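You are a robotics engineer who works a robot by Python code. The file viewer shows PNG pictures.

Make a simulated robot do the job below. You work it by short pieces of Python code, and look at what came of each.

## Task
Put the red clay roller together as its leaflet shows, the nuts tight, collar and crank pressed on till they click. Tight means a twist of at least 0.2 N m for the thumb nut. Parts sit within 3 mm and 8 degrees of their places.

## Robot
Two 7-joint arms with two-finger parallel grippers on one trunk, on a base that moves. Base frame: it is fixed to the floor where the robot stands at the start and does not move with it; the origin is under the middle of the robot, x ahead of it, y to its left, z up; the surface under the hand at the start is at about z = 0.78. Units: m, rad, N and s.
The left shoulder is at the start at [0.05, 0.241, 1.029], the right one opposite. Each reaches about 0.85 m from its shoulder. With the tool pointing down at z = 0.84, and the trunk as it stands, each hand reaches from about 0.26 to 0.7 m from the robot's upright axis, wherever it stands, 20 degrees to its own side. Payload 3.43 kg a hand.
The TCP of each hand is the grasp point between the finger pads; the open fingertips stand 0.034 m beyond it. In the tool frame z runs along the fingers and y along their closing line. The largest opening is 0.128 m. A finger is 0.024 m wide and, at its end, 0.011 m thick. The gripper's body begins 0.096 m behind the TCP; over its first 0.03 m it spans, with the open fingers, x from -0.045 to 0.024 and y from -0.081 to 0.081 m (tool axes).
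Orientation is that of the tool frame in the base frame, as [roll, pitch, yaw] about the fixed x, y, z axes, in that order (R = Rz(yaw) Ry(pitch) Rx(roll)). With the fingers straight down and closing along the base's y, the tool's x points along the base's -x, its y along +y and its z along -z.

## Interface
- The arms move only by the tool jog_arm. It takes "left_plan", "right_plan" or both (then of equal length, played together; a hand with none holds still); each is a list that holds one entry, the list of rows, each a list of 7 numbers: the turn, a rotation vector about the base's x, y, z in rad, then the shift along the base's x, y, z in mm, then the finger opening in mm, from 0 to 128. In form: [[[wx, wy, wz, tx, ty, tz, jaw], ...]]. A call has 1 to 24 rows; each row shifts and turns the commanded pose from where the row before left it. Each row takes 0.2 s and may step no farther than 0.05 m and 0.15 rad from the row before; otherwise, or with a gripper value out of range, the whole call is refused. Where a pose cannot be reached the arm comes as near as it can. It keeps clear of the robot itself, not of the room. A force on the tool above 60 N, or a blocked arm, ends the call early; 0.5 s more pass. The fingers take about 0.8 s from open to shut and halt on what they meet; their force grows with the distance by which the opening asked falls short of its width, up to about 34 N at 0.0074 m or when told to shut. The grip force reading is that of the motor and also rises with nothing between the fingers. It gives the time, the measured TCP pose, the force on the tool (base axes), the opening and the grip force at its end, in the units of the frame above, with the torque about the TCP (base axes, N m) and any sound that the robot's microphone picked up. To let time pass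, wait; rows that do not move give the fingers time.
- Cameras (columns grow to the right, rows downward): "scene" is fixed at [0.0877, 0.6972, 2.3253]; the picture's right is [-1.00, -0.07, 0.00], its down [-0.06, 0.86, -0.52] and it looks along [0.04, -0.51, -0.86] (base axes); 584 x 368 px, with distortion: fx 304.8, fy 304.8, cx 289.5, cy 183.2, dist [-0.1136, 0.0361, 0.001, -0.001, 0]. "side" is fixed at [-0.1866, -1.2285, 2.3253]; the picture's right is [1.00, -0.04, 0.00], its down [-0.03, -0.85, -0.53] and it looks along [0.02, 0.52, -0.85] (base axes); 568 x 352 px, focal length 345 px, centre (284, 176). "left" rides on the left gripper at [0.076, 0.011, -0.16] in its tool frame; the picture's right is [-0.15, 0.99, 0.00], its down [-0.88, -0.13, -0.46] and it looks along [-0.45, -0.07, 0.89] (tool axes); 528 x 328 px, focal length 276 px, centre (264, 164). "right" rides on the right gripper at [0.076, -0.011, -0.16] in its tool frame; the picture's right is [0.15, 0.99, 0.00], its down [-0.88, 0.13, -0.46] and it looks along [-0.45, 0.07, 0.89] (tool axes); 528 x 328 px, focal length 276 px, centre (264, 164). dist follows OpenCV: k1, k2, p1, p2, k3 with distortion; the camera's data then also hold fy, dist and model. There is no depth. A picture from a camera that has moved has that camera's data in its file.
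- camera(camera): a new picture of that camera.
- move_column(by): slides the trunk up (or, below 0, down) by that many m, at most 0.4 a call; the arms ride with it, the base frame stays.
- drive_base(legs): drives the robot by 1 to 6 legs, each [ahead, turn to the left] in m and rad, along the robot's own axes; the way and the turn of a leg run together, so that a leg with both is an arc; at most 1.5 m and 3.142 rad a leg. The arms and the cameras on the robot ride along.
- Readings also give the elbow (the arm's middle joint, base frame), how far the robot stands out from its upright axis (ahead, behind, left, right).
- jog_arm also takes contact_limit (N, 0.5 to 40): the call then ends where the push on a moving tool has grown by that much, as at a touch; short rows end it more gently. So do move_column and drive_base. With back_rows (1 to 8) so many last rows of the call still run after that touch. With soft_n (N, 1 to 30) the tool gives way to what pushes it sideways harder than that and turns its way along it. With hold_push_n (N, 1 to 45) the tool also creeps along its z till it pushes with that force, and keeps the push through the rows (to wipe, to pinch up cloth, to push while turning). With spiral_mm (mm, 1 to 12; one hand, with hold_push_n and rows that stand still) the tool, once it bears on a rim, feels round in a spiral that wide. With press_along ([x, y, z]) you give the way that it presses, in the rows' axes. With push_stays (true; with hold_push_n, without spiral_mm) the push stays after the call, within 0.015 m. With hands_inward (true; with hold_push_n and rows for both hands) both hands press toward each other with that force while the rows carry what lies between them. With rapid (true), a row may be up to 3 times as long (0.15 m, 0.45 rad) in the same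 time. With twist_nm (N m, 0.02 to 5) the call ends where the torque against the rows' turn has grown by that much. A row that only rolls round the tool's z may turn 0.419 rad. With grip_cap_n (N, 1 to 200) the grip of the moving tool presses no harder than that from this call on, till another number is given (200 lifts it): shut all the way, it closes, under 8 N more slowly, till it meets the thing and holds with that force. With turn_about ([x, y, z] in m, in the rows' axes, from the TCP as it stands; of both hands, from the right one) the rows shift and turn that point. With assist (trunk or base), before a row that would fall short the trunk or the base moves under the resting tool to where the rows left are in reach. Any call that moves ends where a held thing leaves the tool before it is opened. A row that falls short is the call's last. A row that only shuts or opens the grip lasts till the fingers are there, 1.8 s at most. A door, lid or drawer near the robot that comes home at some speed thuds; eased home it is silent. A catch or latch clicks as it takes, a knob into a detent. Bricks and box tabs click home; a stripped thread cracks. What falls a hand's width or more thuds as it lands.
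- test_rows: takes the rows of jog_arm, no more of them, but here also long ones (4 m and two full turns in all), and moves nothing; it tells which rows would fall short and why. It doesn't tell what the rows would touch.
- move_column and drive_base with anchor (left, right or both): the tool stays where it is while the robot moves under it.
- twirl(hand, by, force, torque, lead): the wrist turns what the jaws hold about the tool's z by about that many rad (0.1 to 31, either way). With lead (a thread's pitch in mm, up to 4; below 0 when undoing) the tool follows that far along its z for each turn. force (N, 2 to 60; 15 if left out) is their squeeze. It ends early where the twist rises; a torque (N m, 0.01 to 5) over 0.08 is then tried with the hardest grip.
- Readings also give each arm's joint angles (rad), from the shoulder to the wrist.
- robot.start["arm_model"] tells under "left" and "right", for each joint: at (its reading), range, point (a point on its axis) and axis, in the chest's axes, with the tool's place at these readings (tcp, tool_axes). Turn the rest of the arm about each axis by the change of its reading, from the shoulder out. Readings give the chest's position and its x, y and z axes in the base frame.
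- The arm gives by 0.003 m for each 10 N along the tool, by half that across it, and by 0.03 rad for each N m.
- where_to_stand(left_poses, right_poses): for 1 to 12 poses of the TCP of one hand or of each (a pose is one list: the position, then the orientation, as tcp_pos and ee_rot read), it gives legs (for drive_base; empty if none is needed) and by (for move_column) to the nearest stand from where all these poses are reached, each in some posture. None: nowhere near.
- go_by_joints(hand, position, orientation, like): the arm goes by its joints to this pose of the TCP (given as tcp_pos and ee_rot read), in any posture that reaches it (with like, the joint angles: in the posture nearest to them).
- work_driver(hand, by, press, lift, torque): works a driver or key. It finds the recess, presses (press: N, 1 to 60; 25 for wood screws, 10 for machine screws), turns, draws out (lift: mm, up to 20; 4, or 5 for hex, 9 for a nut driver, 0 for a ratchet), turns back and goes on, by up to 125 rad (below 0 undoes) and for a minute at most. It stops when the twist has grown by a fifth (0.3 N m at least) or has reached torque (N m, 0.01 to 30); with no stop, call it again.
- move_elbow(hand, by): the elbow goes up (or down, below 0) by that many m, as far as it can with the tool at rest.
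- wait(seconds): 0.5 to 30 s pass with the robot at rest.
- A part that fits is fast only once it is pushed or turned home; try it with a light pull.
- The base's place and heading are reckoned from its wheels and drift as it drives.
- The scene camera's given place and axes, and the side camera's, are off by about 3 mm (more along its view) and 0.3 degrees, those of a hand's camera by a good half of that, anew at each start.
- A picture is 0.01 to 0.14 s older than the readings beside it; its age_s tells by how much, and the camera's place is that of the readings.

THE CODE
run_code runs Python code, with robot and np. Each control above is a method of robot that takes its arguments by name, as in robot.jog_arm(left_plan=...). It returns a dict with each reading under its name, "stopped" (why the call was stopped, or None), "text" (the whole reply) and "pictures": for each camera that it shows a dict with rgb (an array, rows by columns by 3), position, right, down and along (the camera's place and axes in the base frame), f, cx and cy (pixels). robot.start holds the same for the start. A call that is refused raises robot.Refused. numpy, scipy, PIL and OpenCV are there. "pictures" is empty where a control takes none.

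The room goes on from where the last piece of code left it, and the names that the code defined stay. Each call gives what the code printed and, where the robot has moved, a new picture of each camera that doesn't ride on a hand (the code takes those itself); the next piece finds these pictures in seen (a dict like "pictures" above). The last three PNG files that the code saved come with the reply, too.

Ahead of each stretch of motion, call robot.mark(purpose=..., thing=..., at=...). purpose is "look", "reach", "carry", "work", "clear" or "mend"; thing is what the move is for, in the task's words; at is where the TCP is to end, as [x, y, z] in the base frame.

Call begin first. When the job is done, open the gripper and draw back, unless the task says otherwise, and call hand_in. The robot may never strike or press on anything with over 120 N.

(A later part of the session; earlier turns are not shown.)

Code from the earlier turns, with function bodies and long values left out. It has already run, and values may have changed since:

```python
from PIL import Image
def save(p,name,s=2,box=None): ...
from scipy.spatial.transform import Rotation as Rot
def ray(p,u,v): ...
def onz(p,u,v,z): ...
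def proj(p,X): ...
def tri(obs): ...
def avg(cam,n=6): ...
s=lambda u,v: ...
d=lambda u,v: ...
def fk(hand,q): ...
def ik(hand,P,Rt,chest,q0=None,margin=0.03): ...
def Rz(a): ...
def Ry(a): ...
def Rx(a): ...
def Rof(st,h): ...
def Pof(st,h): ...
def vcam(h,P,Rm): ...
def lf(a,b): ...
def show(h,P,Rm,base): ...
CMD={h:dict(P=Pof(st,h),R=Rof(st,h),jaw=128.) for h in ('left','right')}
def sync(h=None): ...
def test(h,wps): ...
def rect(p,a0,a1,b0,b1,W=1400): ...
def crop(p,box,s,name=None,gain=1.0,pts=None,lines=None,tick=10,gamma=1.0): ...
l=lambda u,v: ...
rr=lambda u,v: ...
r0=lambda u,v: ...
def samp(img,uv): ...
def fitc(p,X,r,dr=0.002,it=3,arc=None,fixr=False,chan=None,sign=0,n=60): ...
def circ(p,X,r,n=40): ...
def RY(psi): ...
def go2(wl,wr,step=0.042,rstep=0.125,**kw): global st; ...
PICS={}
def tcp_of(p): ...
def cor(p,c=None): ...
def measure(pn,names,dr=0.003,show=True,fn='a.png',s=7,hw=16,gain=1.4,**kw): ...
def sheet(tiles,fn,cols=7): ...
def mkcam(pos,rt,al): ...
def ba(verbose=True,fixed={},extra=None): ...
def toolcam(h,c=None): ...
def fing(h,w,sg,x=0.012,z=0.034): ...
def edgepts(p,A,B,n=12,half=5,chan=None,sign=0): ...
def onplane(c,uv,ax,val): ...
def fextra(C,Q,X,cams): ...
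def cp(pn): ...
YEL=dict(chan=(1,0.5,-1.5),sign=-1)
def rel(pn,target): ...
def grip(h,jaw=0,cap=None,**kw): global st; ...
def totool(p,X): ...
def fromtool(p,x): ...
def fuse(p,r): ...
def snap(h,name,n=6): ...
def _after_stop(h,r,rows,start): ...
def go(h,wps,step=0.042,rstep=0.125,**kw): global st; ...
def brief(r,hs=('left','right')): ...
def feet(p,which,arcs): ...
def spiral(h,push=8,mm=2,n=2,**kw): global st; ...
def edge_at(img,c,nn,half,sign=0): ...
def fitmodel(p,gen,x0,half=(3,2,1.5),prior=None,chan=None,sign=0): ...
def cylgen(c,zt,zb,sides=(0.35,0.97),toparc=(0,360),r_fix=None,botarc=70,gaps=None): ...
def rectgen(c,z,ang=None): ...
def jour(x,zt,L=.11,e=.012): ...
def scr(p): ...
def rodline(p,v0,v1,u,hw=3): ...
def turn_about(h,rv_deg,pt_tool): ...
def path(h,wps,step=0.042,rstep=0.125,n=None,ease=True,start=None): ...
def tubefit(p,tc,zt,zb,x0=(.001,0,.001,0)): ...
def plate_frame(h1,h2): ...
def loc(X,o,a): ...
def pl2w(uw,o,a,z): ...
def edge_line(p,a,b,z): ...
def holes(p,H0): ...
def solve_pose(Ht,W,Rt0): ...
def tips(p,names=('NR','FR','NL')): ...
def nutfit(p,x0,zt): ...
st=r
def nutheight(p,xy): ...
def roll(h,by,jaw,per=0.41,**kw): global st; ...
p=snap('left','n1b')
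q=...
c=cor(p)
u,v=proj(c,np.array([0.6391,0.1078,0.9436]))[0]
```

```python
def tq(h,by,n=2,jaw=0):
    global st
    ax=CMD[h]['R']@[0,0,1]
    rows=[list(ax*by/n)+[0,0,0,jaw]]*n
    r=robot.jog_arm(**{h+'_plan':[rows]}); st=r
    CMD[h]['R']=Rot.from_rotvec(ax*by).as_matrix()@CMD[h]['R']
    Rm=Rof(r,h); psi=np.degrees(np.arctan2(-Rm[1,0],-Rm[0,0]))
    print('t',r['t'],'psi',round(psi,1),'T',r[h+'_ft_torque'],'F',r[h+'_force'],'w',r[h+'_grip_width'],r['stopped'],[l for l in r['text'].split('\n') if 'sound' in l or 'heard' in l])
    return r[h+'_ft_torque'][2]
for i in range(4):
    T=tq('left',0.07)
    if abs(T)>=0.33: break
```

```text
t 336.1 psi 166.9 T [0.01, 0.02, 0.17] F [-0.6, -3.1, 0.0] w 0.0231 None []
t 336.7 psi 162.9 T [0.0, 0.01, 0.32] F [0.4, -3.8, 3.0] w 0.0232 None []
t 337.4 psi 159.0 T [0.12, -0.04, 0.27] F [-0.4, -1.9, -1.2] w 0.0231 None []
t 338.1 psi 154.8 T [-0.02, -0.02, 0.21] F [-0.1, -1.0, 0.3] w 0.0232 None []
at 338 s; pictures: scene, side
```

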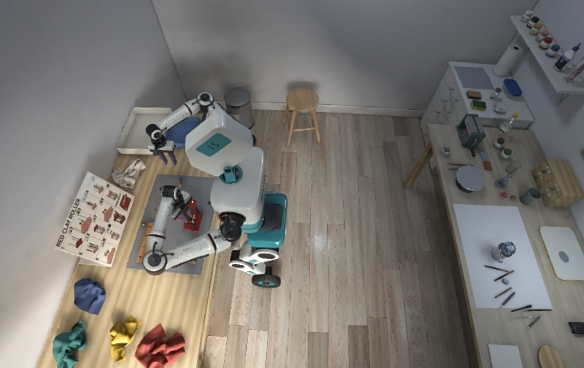

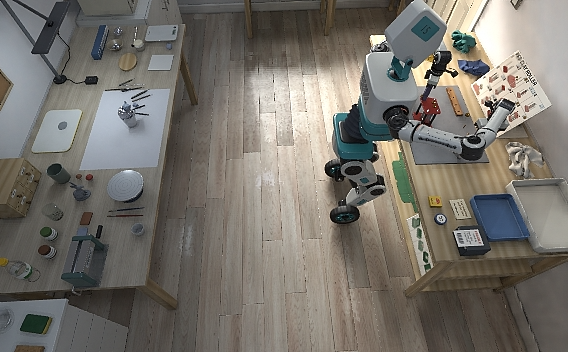

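```python
p=snap('left','n1c')
Image.fromarray(p['rgb'].astype(np.uint8)).resize((1056,656),Image.BICUBIC).save('b.png')
for nm in ('n1a','n1b','n1c'):
    q=PICS[nm]
    try: print(nm,{k:np.round(v,4) for k,v in tips(q,('NR','NL')).items()}, nutheight(q,(0.6391,0.1078)))
    except Exception as e: print(e)
c=cor(p)
u,v=proj(c,np.array([0.6391,0.1078,0.9436]))[0]
ims=[crop(PICS[nm],[u-25,v-28,u+25,v+22],10,gain=2.5,tick=0) for nm in ('n1a','n1b','n1c')]
W=Image.new('RGB',(1500,500))
for i,im in enumerate(ims): W.paste(im,(500*i,0))
W.save('a.png')
```

```text
n1a {'NR': array([0.6382, 0.0143, 0.9436]), 'NL': array([0.6392, 0.1083, 0.9436])} (np.float64(0.9421259196159969), array([0.6392, 0.1083, 0.9436]), np.float64(0.012604699270654832))
n1b {'NR': array([0.6384, 0.0146, 0.9436]), 'NL': array([0.6393, 0.1084, 0.9436])} (np.float64(0.9384783078531788), array([0.6393, 0.1084, 0.9436]), np.float64(0.011977374038663028))
n1c {'NR': array([0.6378, 0.014 , 0.9436]), 'NL': array([0.6388, 0.1077, 0.9436])} (np.float64(0.9407305499235203), array([0.6388, 0.1077, 0.9436]), np.float64(0.011904963749554957))
at 338 s; pictures: b.png, a.png
```

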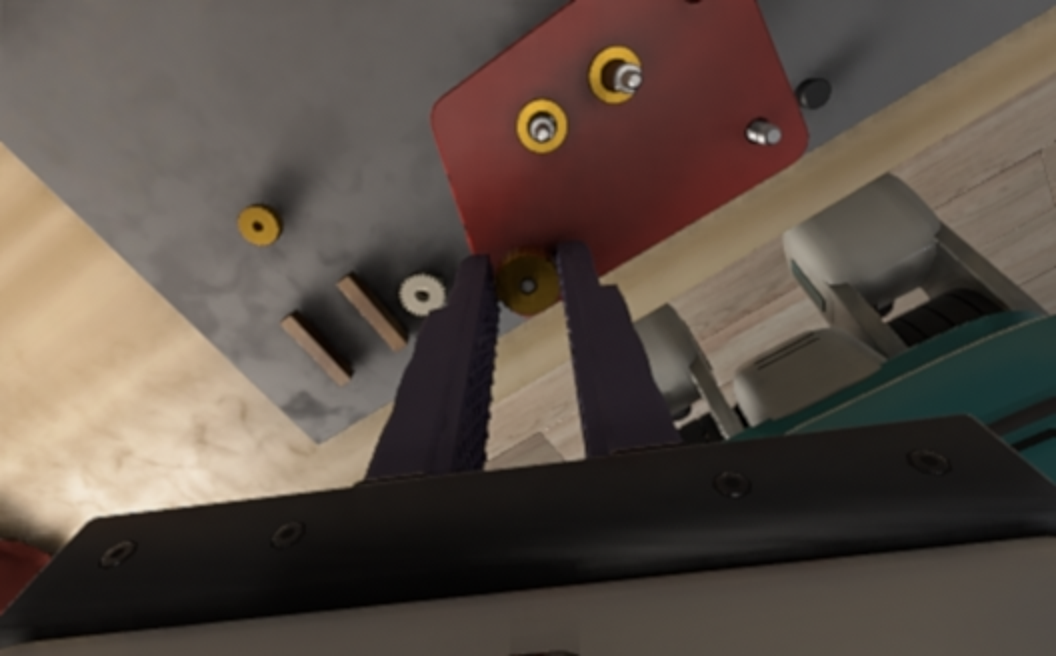

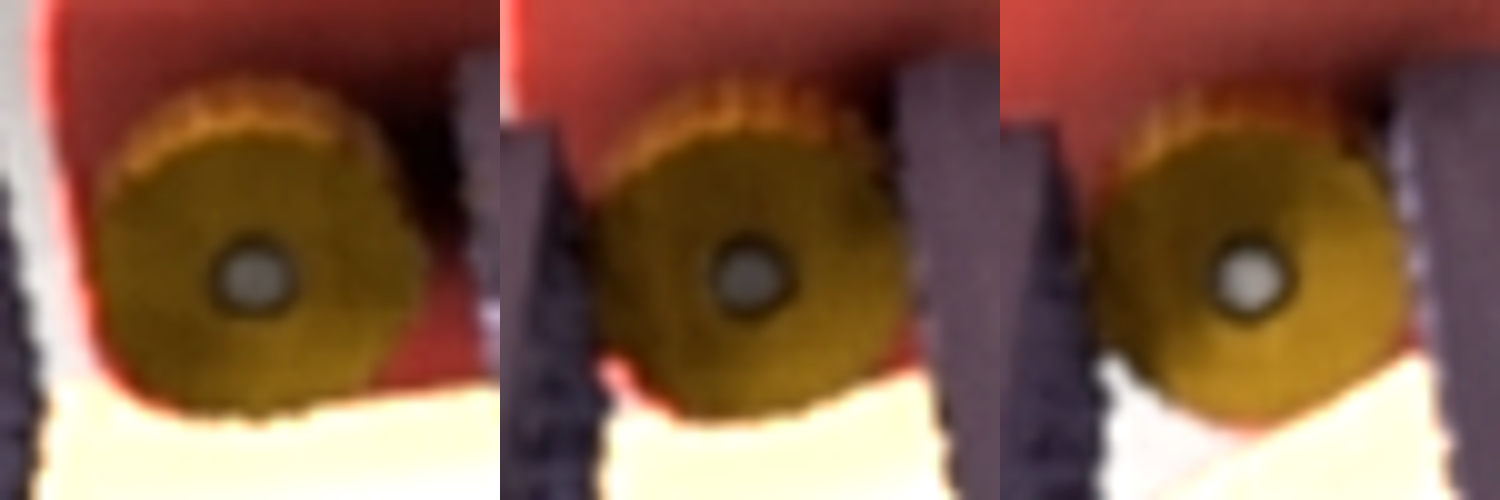

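```python
print(st['text'].split('\n')[-3:])
for nm in ('n1a','n1b','n1c'):
    c=cor(PICS[nm])
    for z in (0.799,0.801):
        o=fitc(c,[0.714,0.2535,z],.0119,dr=.0025,**YEL); print(nm,z,np.round(o['X'],4),round(o['r'],4))
for psi in (200,230,250):
    print(psi); test('left',[((0.6392,0.1079,0.99),RY(160),36),((0.70,0.235,0.975),RY(psi),36),((0.714,0.2535,0.88),RY(psi),36),((0.714,0.2535,0.828),RY(psi),36),((0.714,0.2535,0.99),RY(psi),0),((0.6386,0.014,0.995),RY(psi),0),((0.6386,0.014,0.97),RY(psi),0)])
```

```text
['stands out: [0.56, 0.28, 0.467, 0.5]', 'chest position: [0.323, 0.0017, 1.1204]', 'chest axes: [[1.0, -0.0015, 0.0001], [0.0015, 1.0, 0.0001], [-0.0001, -0.0001, 1.0]]']
n1a 0.799 [0.713  0.2546 0.799 ] 0.0119
n1a 0.801 [0.713  0.2536 0.801 ] 0.0118
n1b 0.799 [0.7132 0.2548 0.799 ] 0.0119
n1b 0.801 [0.7131 0.2537 0.801 ] 0.0118
n1c 0.799 [0.7129 0.254  0.799 ] 0.0119
n1c 0.801 [0.7128 0.2529 0.801 ] 0.0118
200
every row is in reach
230
every row is in reach
250
every row is in reach
at 338 s; pictures: scene, side
```

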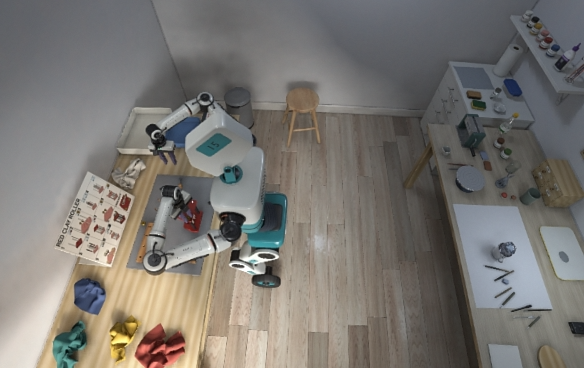

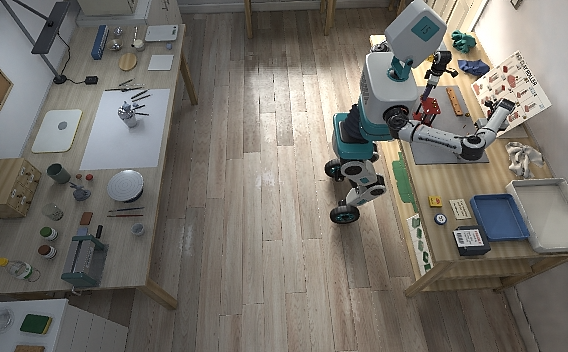

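```python
robot.mark(purpose='clear',thing='first thumb nut',at=[0.639,0.108,0.992])
R0=CMD['left']['R']
r=go('left',[(None,None,36,3),((0.6392,0.1085,0.992),R0,36,2)])
robot.mark(purpose='reach',thing='second thumb nut',at=[0.713,0.2535,0.828])
r=go('left',[((0.675,0.185,0.995),RY(175),36,3),((0.708,0.245,0.955),RY(195),36,3),((0.7131,0.2535,0.86),RY(205),36,4)])
p=snap('left','n2a')
c=cor(p)
o=fitc(c,[0.713,0.2535,0.801],.0119,dr=.0025,**YEL); print(np.round(o['X'],4),o['r'],totool(p,o['X']))
Image.fromarray(p['rgb'].astype(np.uint8)).resize((1056,656),Image.BICUBIC).save('b.png')
u,v=o['uv']; crop(p,[u-40,v-35,u+40,v+35],10,'a.png',gain=1.3)
```

```text
t 339.8 stopped: None
  left P [0.6388, 0.1078, 0.9931] rpy [3.135, -0.004, -0.448] F [-0.4, 0.2, -0.1] T [0.0, -0.03, -0.03] w 0.0365 g 0.1
  > left joints allow a turn about the tool's z of: [4.189, -2.618]
  err mm [-0.4 -0.7  1.1] deg [-0.44 -0.04  0.4 ]
t 342.2 stopped: None
  left P [0.7122, 0.2546, 0.8619] rpy [3.131, -0.005, 0.446] F [-0.2, 1.3, -0.1] T [0.0, -0.02, 0.01] w 0.0365 g 0.0
  > left joints allow a turn about the tool's z of: [4.363, -1.396]
  err mm [-0.9  1.1  1.9] deg [-0.43 -0.52  0.55]
[0.7141 0.253  0.801 ] 0.012038249772404884 [0.0002 0.0017 0.0602]
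at 342 s; pictures: scene, side, b.png, a.png
```

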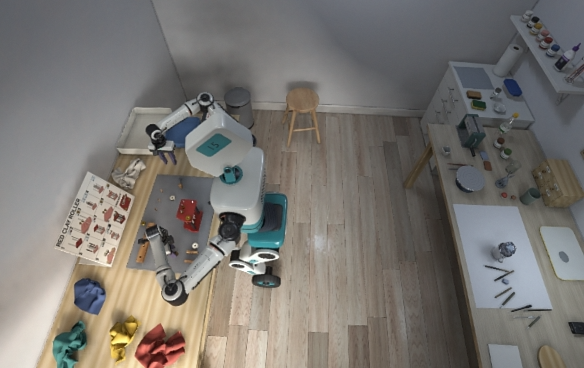

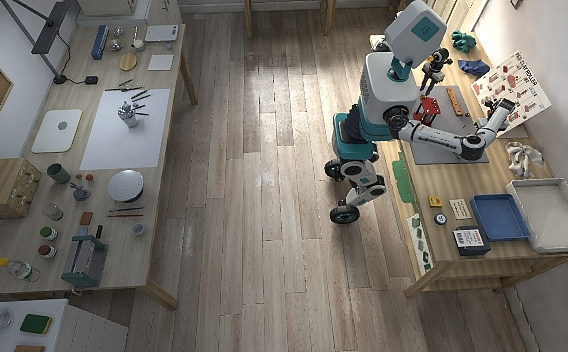

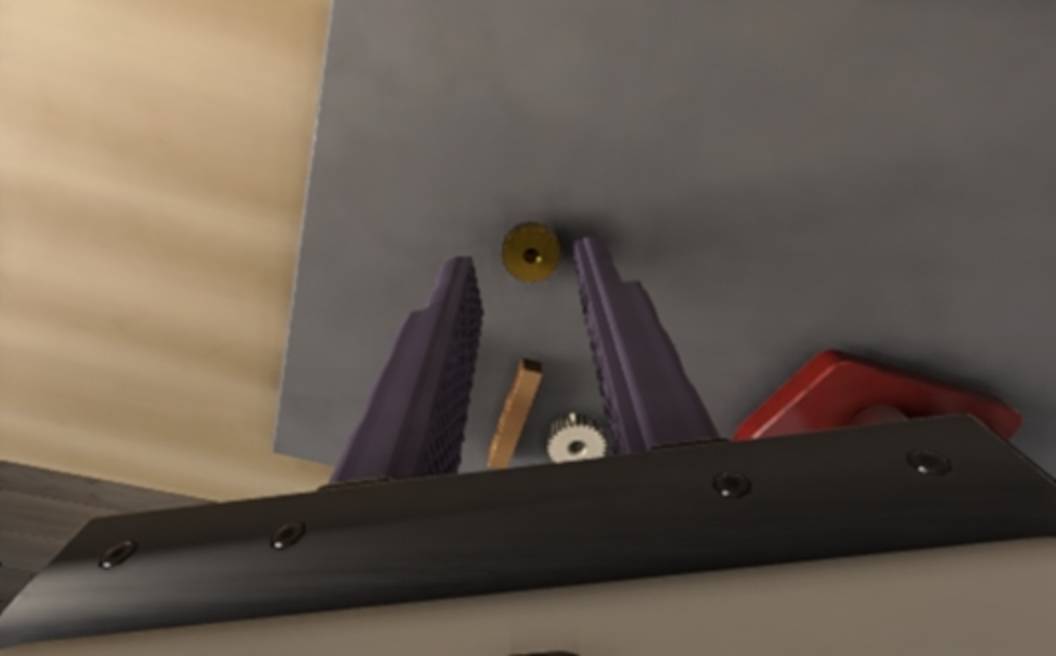

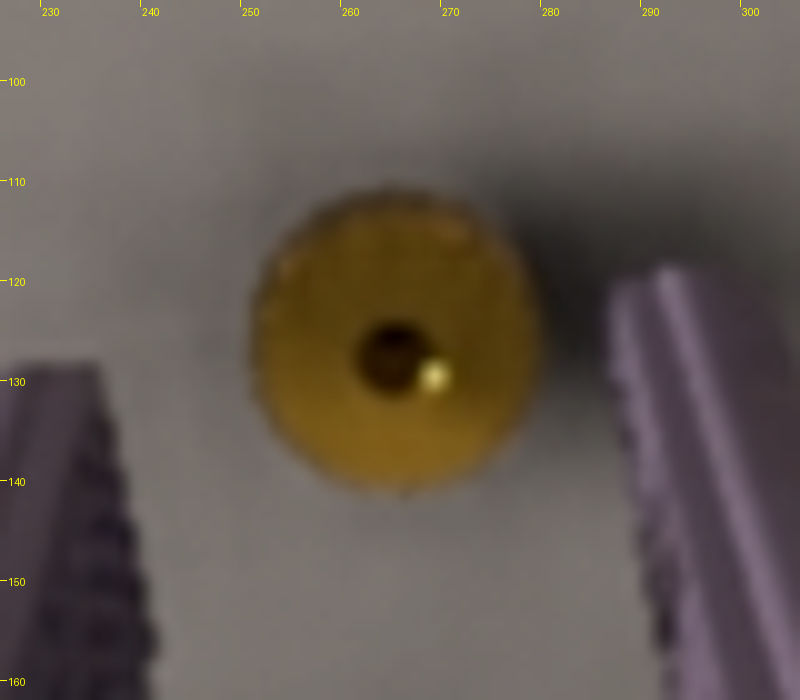

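```python
obs=[]
for nm in ('n1a','n1b','n1c','n2a'):
    c=cor(PICS[nm]); oh=fitc(c,[0.7135,0.2533,0.801],.003,dr=.0016,chan=(1,1,0),sign=1,it=4); print(nm,np.round(oh['X'],4),round(oh['r'],4),oh['uv']); obs.append((c,oh['uv']))
A=np.zeros((3,3));b=np.zeros(3)
for c,uv in obs:
    o_,d_=ray(c,*uv); d_=d_/np.linalg.norm(d_); M=np.eye(3)-np.outer(d_,d_); A+=M;b+=M@o_
X=np.linalg.solve(A,b); print(X, totool(PICS['n2a'],X))
```

```text
n1a [0.713  0.2542 0.801 ] 0.003 [122.487  49.387]
n1b [0.7131 0.2542 0.801 ] 0.0029 [121.4067  76.958 ]
n1c [0.7129 0.2534 0.801 ] 0.0028 [128.913  113.3258]
n2a [0.7132 0.2533 0.801 ] 0.003 [265.1949 127.9241]
[0.7131 0.2535 0.8016] [-0.0005  0.0008  0.0596]
at 342 s; pictures: none, as the robot has not moved
```

```python
r=go('left',[((0.7134,0.2533,0.828),RY(205),36,3)])
r=grip('left',0)
p=snap('left','n2b')
zt=totool(p,np.array([0.7131,0.2535,0.8016]))[2]
a,b,o,oh=nutfit(p,[0,0],zt); print(zt,np.round(a,4),np.round(b,4),o['r'],oh['r'], tcp_of(p))
u,v=oh['uv']; crop(p,[u-40,v-35,u+40,v+35],10,'a.png',gain=1.8)
```

```text
t 343.2 stopped: None
  left P [0.7121, 0.254, 0.8296] rpy [3.133, -0.008, 0.443] F [-0.1, 0.2, 0.3] T [-0.01, -0.05, 0.0] w 0.0365 g 0.0
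  > left joints allow a turn about the tool's z of: [4.363, -1.396]
  err mm [-1.3  0.7  1.6] deg [-0.25 -0.62  0.38]
t 343.9 stopped: None
  left P [0.712, 0.2541, 0.8296] rpy [3.135, -0.008, 0.443] F [-0.08, -0.06, -0.05] T [0.0, 0.01, -0.01] w 0.0232 g 33.7
  > left joints allow a turn about the tool's z of: [4.363, -1.396]
0.027755679334750427 [0.0009 0.0005 0.0278] [-0.0001 -0.0001  0.0278] 0.012261730126592187 0.003312385825435725 (array([0.7124, 0.254 , 0.8293]), array([[ 0.9033,  0.429 ,  0.0092],
       [ 0.429 , -0.9033, -0.0034],
       [ 0.0068,  0.007 , -1.    ]]))
at 344 s; pictures: scene, side, a.png
```

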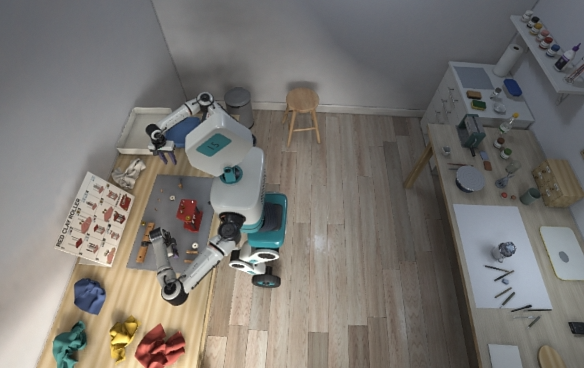

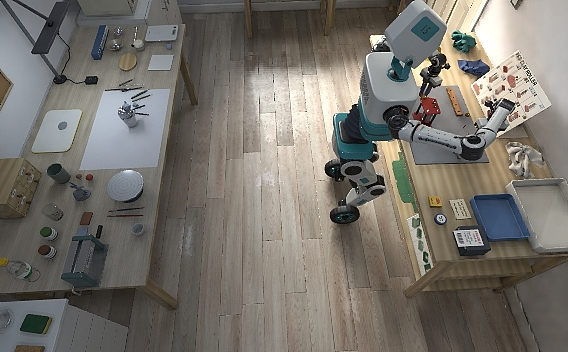

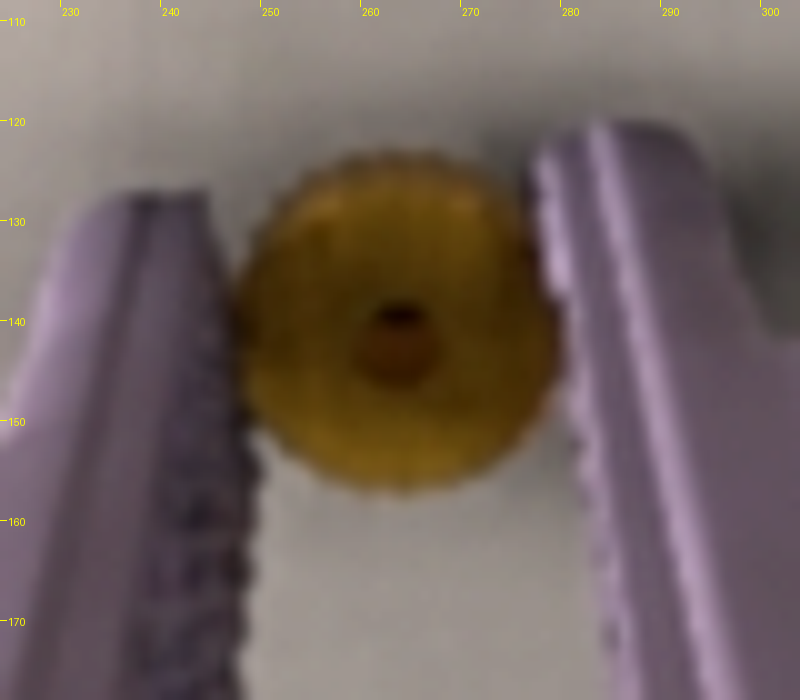

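```python
robot.mark(purpose='carry',thing='second thumb nut',at=[0.6386,0.014,0.981])
r=go('left',[((0.712,0.248,0.93),RY(210),0,3),((0.70,0.21,1.01),RY(218),0,3),((0.665,0.11,1.03),RY(230),0,3),((0.642,0.03,1.022),RY(238),0,3),((0.6386,0.014,1.008),RY(240),0,2),((0.6386,0.014,0.993),RY(240),0,2)])
p=snap('left','n2c')
a,b,o,oh=nutfit(p,[0,0],0.0278); print(np.round(a,4),np.round(b,4),o['r'],oh['r'], tcp_of(p))
T=tips(p,('FR','NL')); print(T)
Image.fromarray(p['rgb'].astype(np.uint8)).resize((1056,656),Image.BICUBIC).save('b.png')
u,v=oh['uv']; crop(p,[u-40,v-35,u+40,v+35],10,'a.png',gain=1.8)
```

```text
t 347.4 stopped: None
  left P [0.6378, 0.0146, 0.9942] rpy [3.136, -0.003, 1.051] F [0.4, -0.2, -0.1] T [0.02, -0.02, -0.01] w 0.0232 g 34.3
  > left joints allow a turn about the tool's z of: [5.76, -1.222]
  err mm [-0.8  0.6  1.2] deg [-0.01 -0.36  0.22]
[-0.      0.      0.0278] [-0.0001 -0.0004  0.0278] 0.011766905058162731 0.0029745371545134096 (array([0.6385, 0.0146, 0.9941]), array([[ 0.4969,  0.8678,  0.0062],
       [ 0.8678, -0.4969, -0.0004],
       [ 0.0028,  0.0055, -1.    ]]))
{'FR': array([0.6887, 0.0137, 0.9436]), 'NL': array([0.6401, 0.108 , 0.9436])}
at 347 s; pictures: scene, side, b.png, a.png
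```

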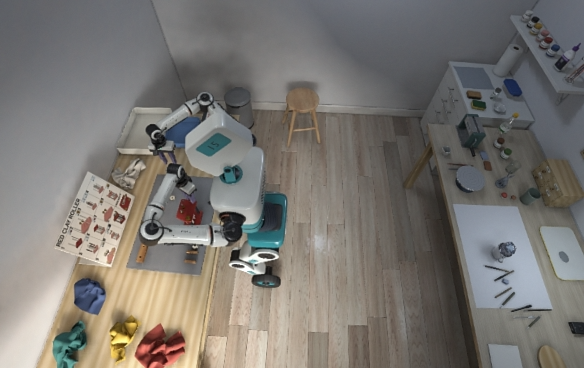

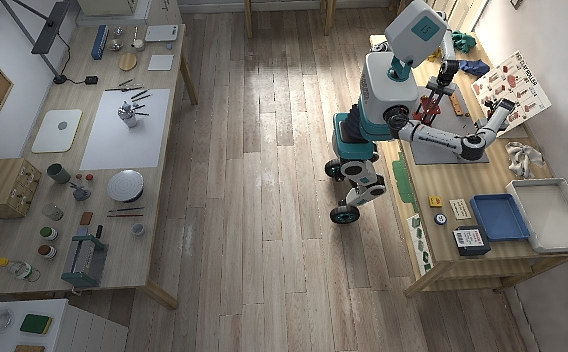

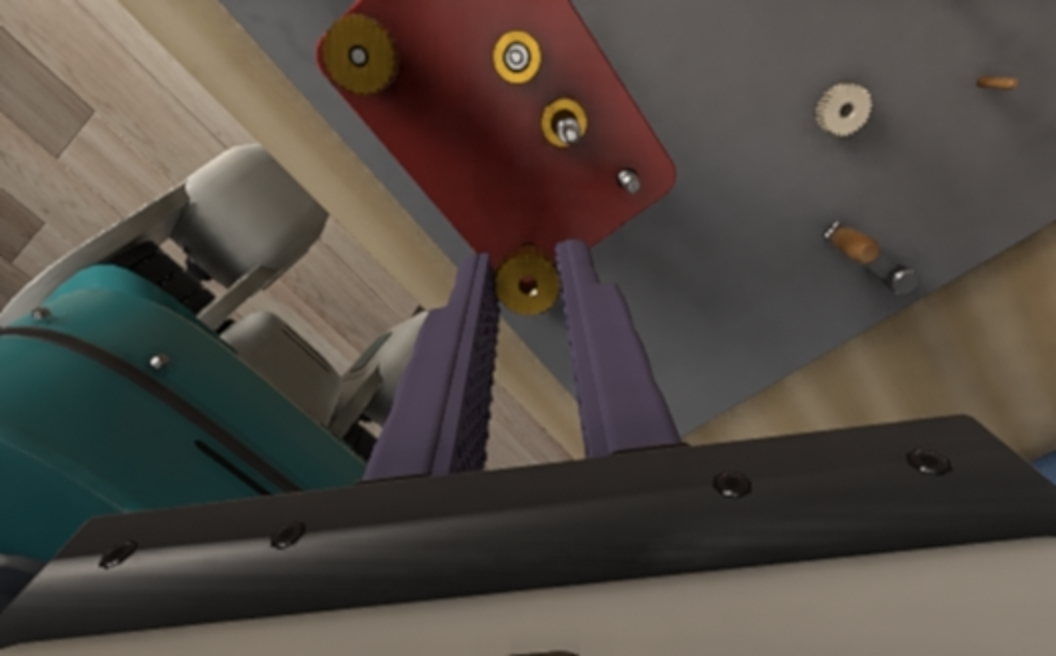

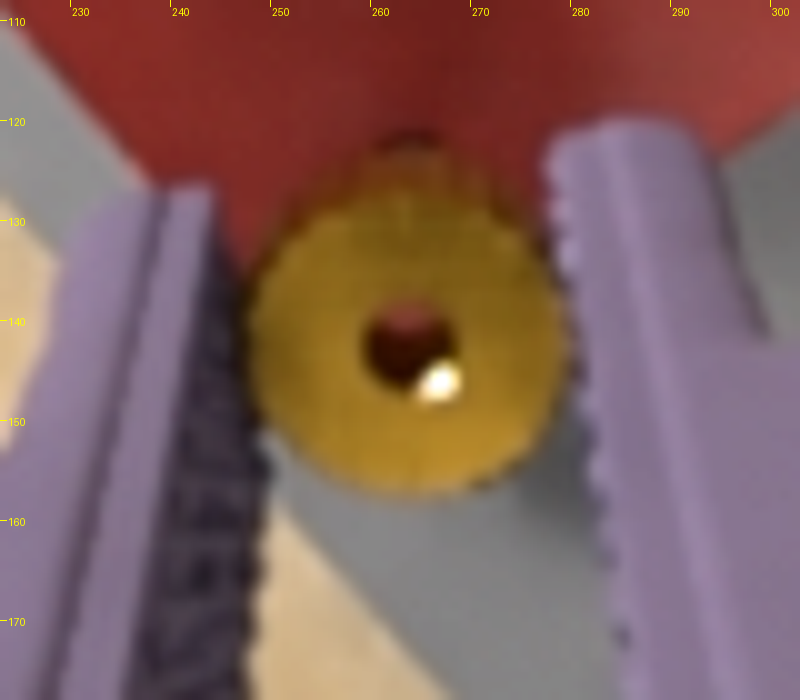

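```python
r=go('left',[((0.6388,0.0135,0.987),RY(240),0,2),((0.6388,0.0135,0.971),RY(240),0,8)],contact_limit=2.5)
p=snap('left','n2d')
a,b,o,oh=nutfit(p,[0,0],0.0278); print(np.round(a,4),np.round(b,4),o['r'],oh['r'], tcp_of(p)[0])
T=tips(p,('FR','NL')); print(T)
u,v=oh['uv']; crop(p,[u-40,v-35,u+40,v+35],10,'a.png',gain=1.8)
```

```text
t 349.9 stopped: stopped in row 10 (left hand): the force on the tool changed by as much as was asked; the commanded pose now lies on the row's line, as far along as the tool got
  left P [0.6375, 0.0134, 0.9739] rpy [3.136, -0.003, 1.051] F [0.7, 0.6, 0.6] T [-0.01, 0.02, 0.02] w 0.0232 g 33.6
  > left joints allow a turn about the tool's z of: [5.76, -1.222]
  err mm [-1.3 -0.1  0. ] deg [-0.01 -0.36  0.22]
[0.     0.     0.0278] [ 0.0004 -0.      0.0278] 0.011779581087426261 0.0033603804929097517 [0.6384 0.0136 0.9747]
{'FR': array([0.6884, 0.0128, 0.9436]), 'NL': array([0.6397, 0.1073, 0.9436])}
at 350 s; pictures: scene, side, a.png
```

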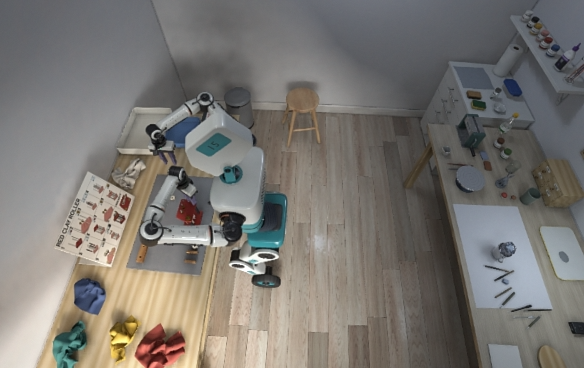

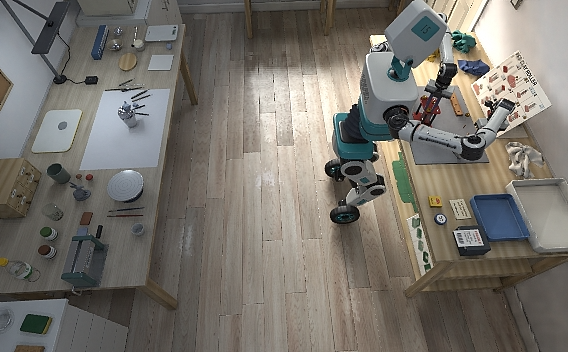

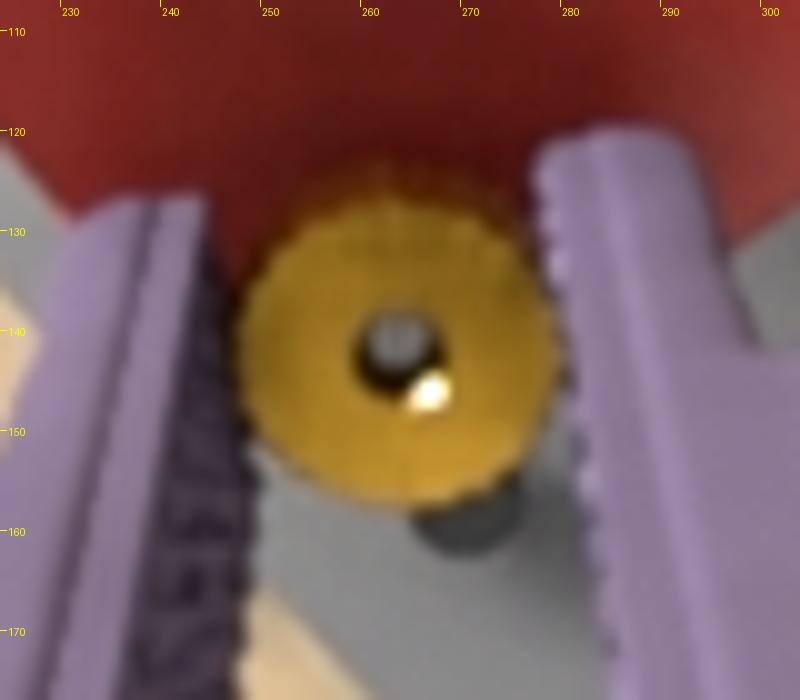

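```python
robot.mark(purpose='work',thing='second thumb nut',at=[0.6386,0.014,0.971])
print(robot.test_rows(left_plan=[[[0,0,-0.4,0,0,0,0]]*12])['text'])
r=roll('left',4.7,0,per=0.37,twist_nm=0.15,hold_push_n=3)
p=snap('left','n2e')
a,b,o,oh=nutfit(p,[0,0],0.0278); print(np.round(a,4),np.round(b,4),o['r'],oh['r'], tcp_of(p)[0])
u,v=oh['uv']; crop(p,[u-40,v-35,u+40,v+35],10,'a.png',gain=1.8)
```

```text
every row is in reach
t 353.1 stopped: None
  left P [0.6378, 0.0128, 0.9742] rpy [3.137, -0.004, 2.632] F [0.1, -0.7, 2.9] T [0.04, -0.01, 0.02] w 0.0232 g 33.7
  > left joints allow a turn about the tool's z of: [1.047, -5.934]
  psi -29.2 tilt [-0.07  0.34] j [1.604, 0.255, -1.302, 2.009, -1.419, 1.813, -1.871] elbow [0.6775, 0.2999, 1.1385]
[0.0003 0.0002 0.0278] [-0.0001  0.0003  0.0278] 0.011872324128203174 0.003177672980907616 [0.6386 0.0135 0.9739]
at 353 s; pictures: scene, side, a.png
```

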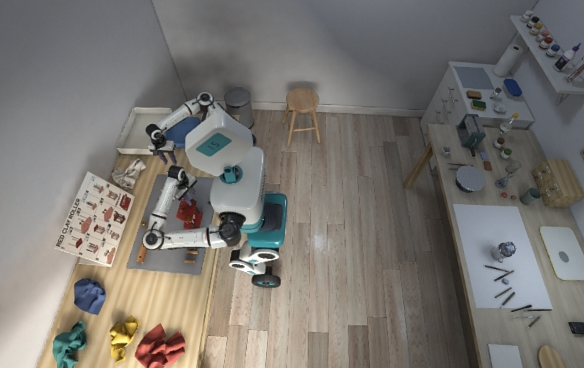

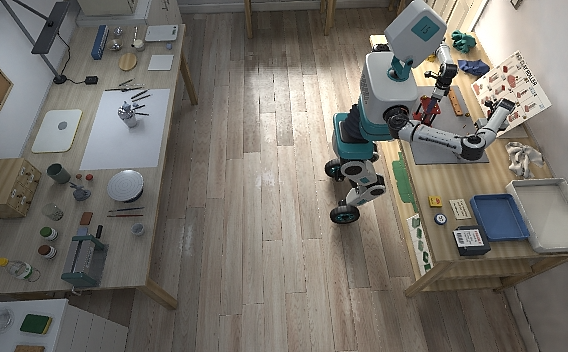

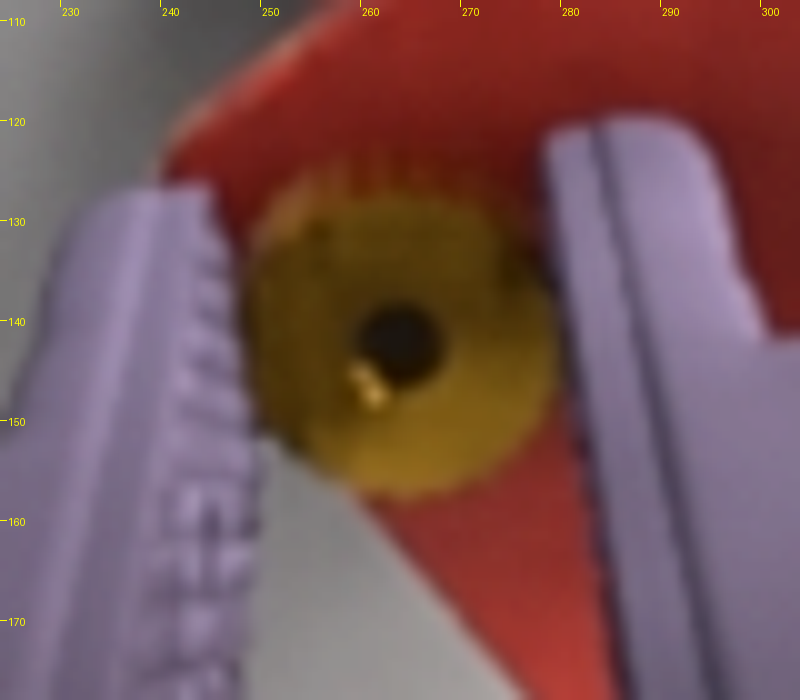

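```python
def line(r,h='left'):
    Rm=Rof(r,h); psi=np.degrees(np.arctan2(-Rm[1,0],-Rm[0,0]))
    known=('t:','left','right','trunk travel','robot x','stands out','chest ')
    print('t',r['t'],'P',r[h+'_tcp_pos'],'psi',round(psi,1),'tilt',np.round(np.degrees(Rm[:2,2]),1),'F',r[h+'_force'],'T',r[h+'_ft_torque'],'w',r[h+'_grip_width'],[l for l in r['text'].split('\n') if not l.startswith(known)])
    return psi
def back(h,by,jaw,d=(0,0,0)):
    global st
    n=int(np.ceil(by/0.41)); ax=np.array([0,0,-1.])
    rows=[[0,0,0,0,0,0,jaw]]+[list(-ax*by/n)+[0,0,0,jaw]]*n
    if np.any(d): rows.append([0,0,0]+list(d)+[jaw])
    rows.append([0,0,0,0,0,0,0])
    r=robot.jog_arm(**{h+'_plan':[rows]}); st=r
    CMD[h]['R']=Rz(by)@CMD[h]['R'] if False else Rot.from_rotvec(-ax*by).as_matrix()@CMD[h]['R']; CMD[h]['jaw']=0; CMD[h]['P']=CMD[h]['P']+np.array(d)/1000
    line(r,h); return r
def fwd(h,by,per=0.37,**kw):
    global st
    n=int(np.ceil(by/per)); ax=np.array([0,0,-1.])
    r=robot.jog_arm(**{h+'_plan':[[list(ax*by/n)+[0,0,0,0]]*n]},**kw); st=r
    psi=line(r,h)
    CMD[h]['R']=Rot.from_rotvec(ax*by).as_matrix()@CMD[h]['R'] if not r['stopped'] else RY(psi)
    return r
r=back('left',4.7,31)
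r=fwd('left',4.7,twist_nm=0.15,hold_push_n=3)
if not r['stopped']:
    p=snap('left','n2f')
    a,b,o,oh=nutfit(p,[0,0],0.0278); print(np.round(a,4),np.round(b,4),o['r'],oh['r'], tcp_of(p)[0])
    u,v=oh['uv']; crop(p,[u-40,v-35,u+40,v+35],10,'a.png',gain=2.5)
```

```text
t 357.3 P [0.6382, 0.0132, 0.9731] psi -119.5 tilt [0.3 0. ] F [-2.0, 0.8, -0.1] T [0.05, 0.01, 0.02] w 0.0232 []
t 360.6 P [0.6376, 0.0136, 0.9713] psi -28.7 tilt [-0.   0.4] F [-0.9, -0.3, 2.4] T [0.01, 0.02, 0.02] w 0.0232 []
[-0.0002  0.0002  0.0278] [-0.0002  0.0004  0.0278] 0.011913298845081886 0.0031459011033047332 [0.6379 0.0138 0.9718]
at 361 s; pictures: scene, side, a.png
```

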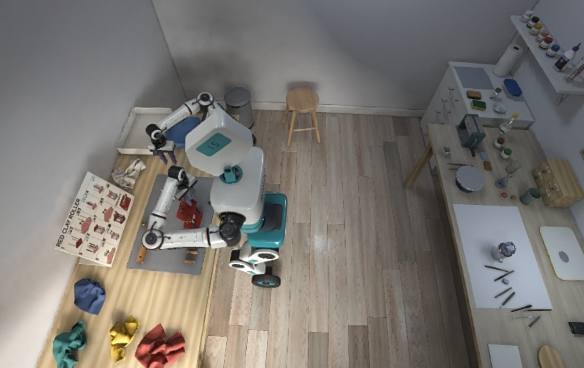

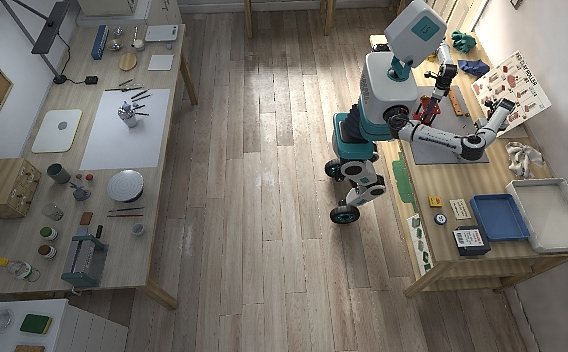

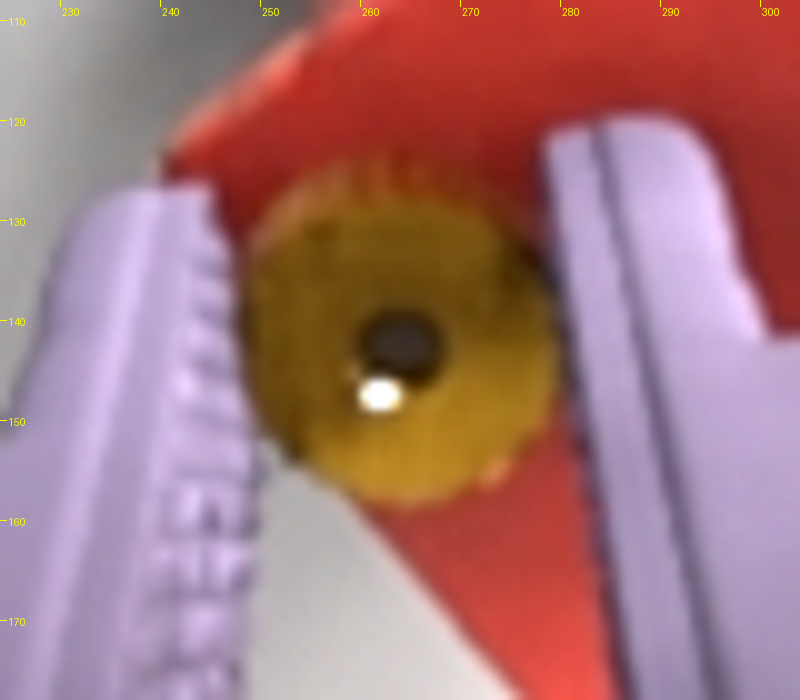

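```python
r=back('left',4.7,31)
r=fwd('left',4.7,per=0.3,twist_nm=0.15,hold_push_n=3)
p=snap('left','n2g')
a,b,o,oh=nutfit(p,[0,0],0.0278); print(np.round(a,4),np.round(b,4),o['r'],oh['r'], tcp_of(p)[0])
u,v=oh['uv']; crop(p,[u-40,v-35,u+40,v+35],10,'a.png',gain=2.2)
```

```text
t 364.7 P [0.6392, 0.0135, 0.9701] psi -119.4 tilt [0.6 0.2] F [-1.7, 1.0, 0.2] T [0.03, 0.04, 0.02] w 0.0232 []
t 368.4 P [0.6394, 0.0131, 0.9698] psi -29.0 tilt [-0.3  0.4] F [-2.9, -0.2, 2.6] T [0.0, -0.01, 0.05] w 0.0232 []
[-0.0011 -0.0001  0.0278] [-0.0014  0.0001  0.0278] 0.011891779263331403 0.003402652562650423 [0.6384 0.0141 0.97  ]
at 368 s; pictures: scene, side, a.png
```

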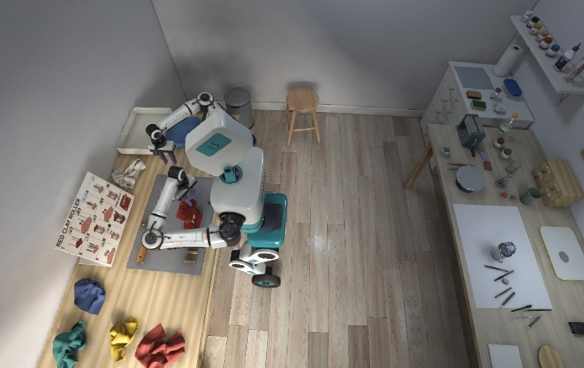

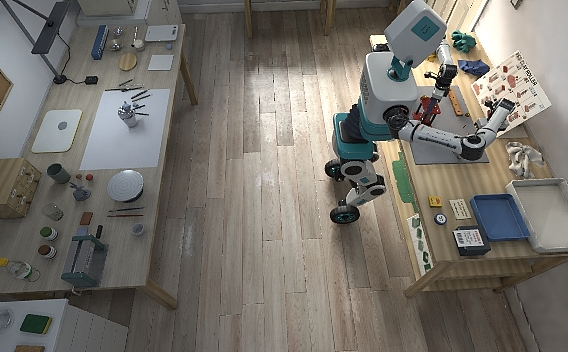

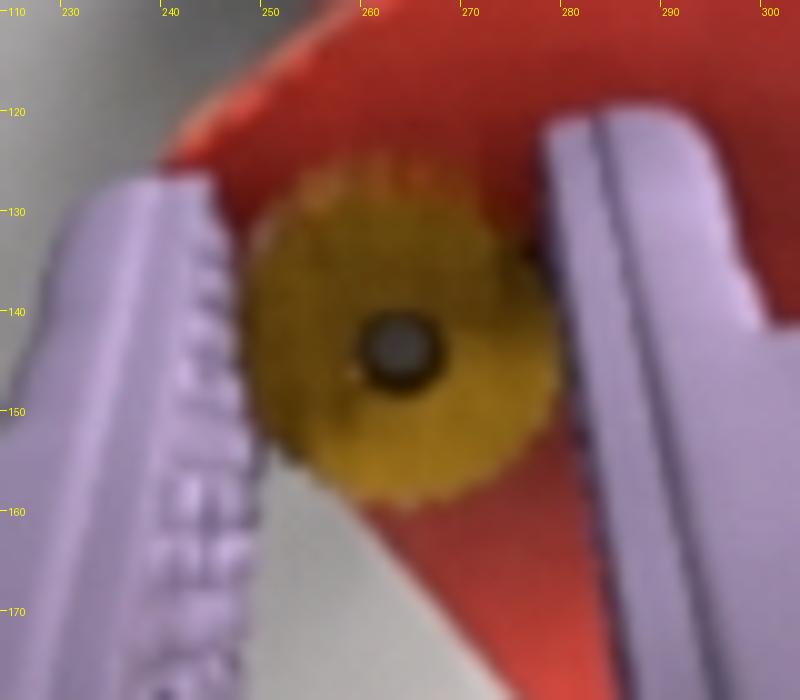

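```python
r=back('left',4.7,31,d=(-0.6,0,0.5))
r=fwd('left',4.7,per=0.22,twist_nm=0.15)
p=snap('left','n2h')
a,b,o,oh=nutfit(p,[0,0],0.0278); print(np.round(a,4),np.round(b,4),o['r'],oh['r'], tcp_of(p)[0])
u,v=oh['uv']; crop(p,[u-40,v-35,u+40,v+35],10,'a.png',gain=2.2)
```

```text
t 372.4 P [0.6386, 0.0142, 0.9691] psi -119.7 tilt [0.4 0.1] F [-0.9, 1.0, 0.0] T [-0.01, 0.06, 0.05] w 0.0232 []
t 377.2 P [0.637, 0.0148, 0.9679] psi -29.0 tilt [0.1 0.5] F [-0.2, 1.3, 0.5] T [-0.01, 0.01, 0.01] w 0.0232 []
[-0.0011  0.      0.0278] [-0.0014 -0.0001  0.0278] 0.012138205723084812 0.0036290125377715092 [0.6377 0.0142 0.9684]
at 377 s; pictures: scene, side, a.png
```

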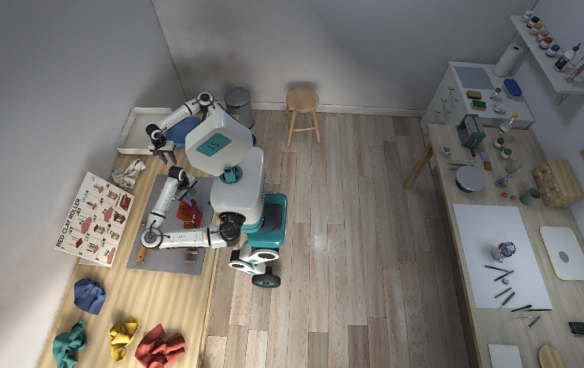

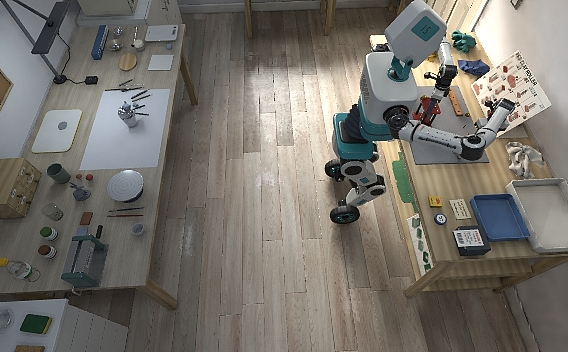

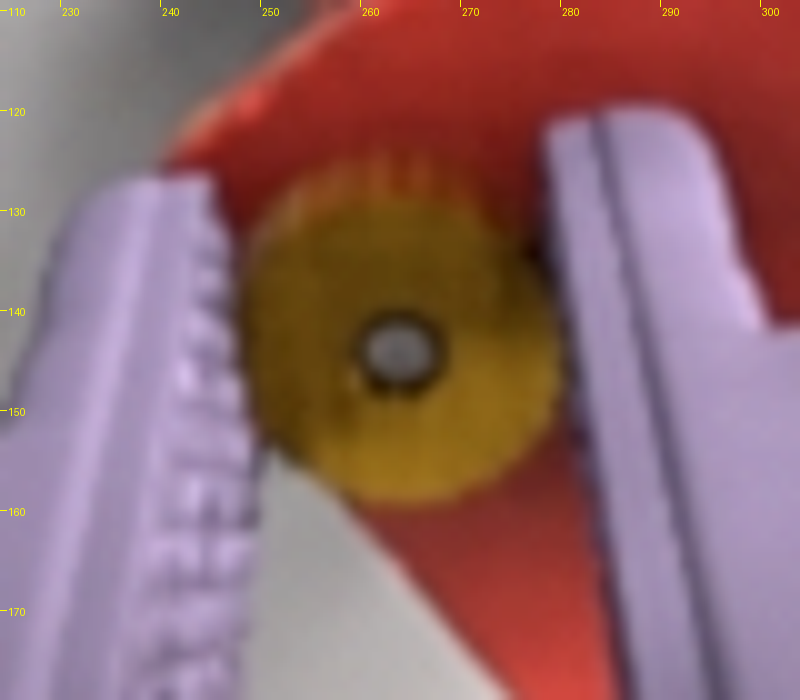

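```python
r=back('left',4.7,31,d=(0,0,1.5))
r=fwd('left',4.7,per=0.25,twist_nm=0.15)
p=snap('left','n2i')
a,b,o,oh=nutfit(p,[0,0],0.0278); print(np.round(a,4),np.round(b,4),o['r'],oh['r'], tcp_of(p)[0])
u,v=oh['uv']; crop(p,[u-40,v-35,u+40,v+35],10,'a.png',gain=2.2)
```

```text
t 381.3 P [0.6381, 0.0141, 0.9691] psi -119.6 tilt [ 0.5 -0.1] F [0.4, 0.2, 0.0] T [0.02, -0.05, 0.03] w 0.0232 []
t 385.5 P [0.6391, 0.0125, 0.9695] psi -28.9 tilt [-0.2  0.3] F [-2.4, -0.3, 0.2] T [-0.03, 0.11, 0.04] w 0.0232 []
[-0.0005  0.      0.0278] [-0.0005  0.0004  0.0278] 0.011919577745071394 0.00327874342923445 [0.6388 0.0137 0.9697]
at 385 s; pictures: scene, side, a.png
```

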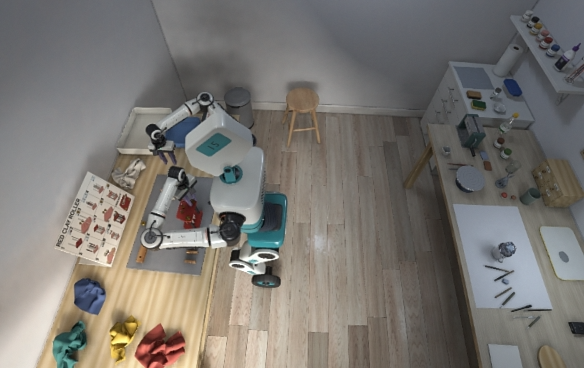

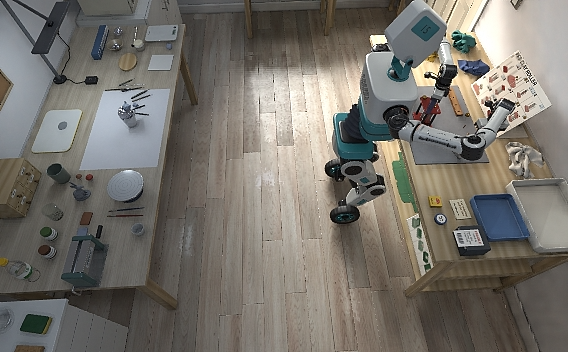

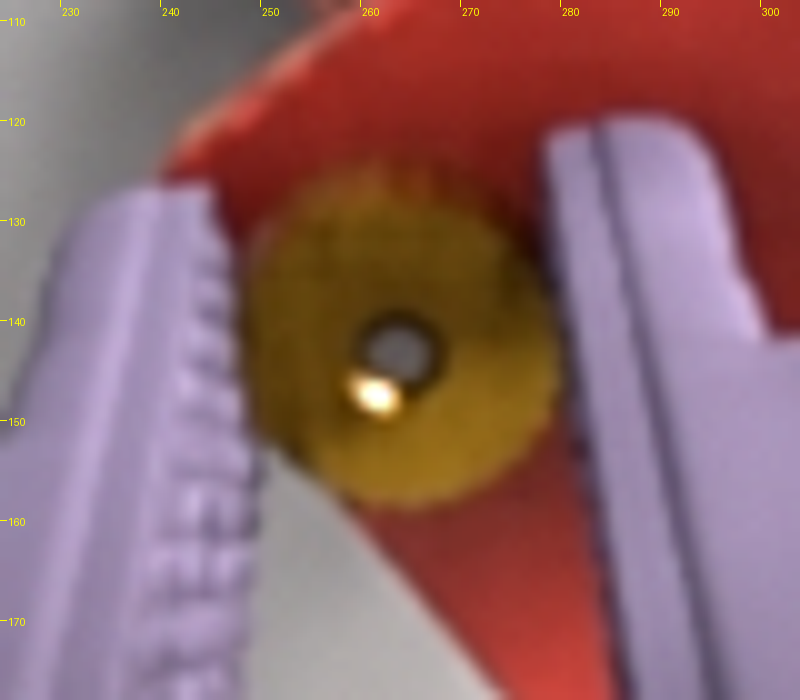

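```python
for k in range(2):
    r=back('left',4.7,31)
    r=fwd('left',4.7,per=0.25,twist_nm=0.15)
    if r['stopped']: break
p=snap('left','n2j')
a,b,o,oh=nutfit(p,[0,0],0.0278); print(np.round(a,4),np.round(b,4),o['r'],oh['r'], tcp_of(p)[0])
u,v=oh['uv']; crop(p,[u-40,v-35,u+40,v+35],10,'a.png',gain=2.2)
```

```text
t 389.6 P [0.6368, 0.014, 0.9705] psi -119.3 tilt [0.4 0.1] F [0.6, 0.5, 0.0] T [0.07, 0.03, 0.01] w 0.0232 []
t 391.9 P [0.6373, 0.0138, 0.9703] psi 131.4 tilt [ 0.1 -0.2] F [0.0, -0.3, 0.3] T [0.03, -0.03, -0.13] w 0.0232 ['stopped in row 9 (left hand): the torque grew by the amount asked; the commanded pose is now the measured one']
[-0.0007  0.      0.0278] [-0.0009  0.      0.0278] 0.011848237367305885 0.003676313462511251 [0.6384 0.0138 0.9703]
at 392 s; pictures: scene, side, a.png
```

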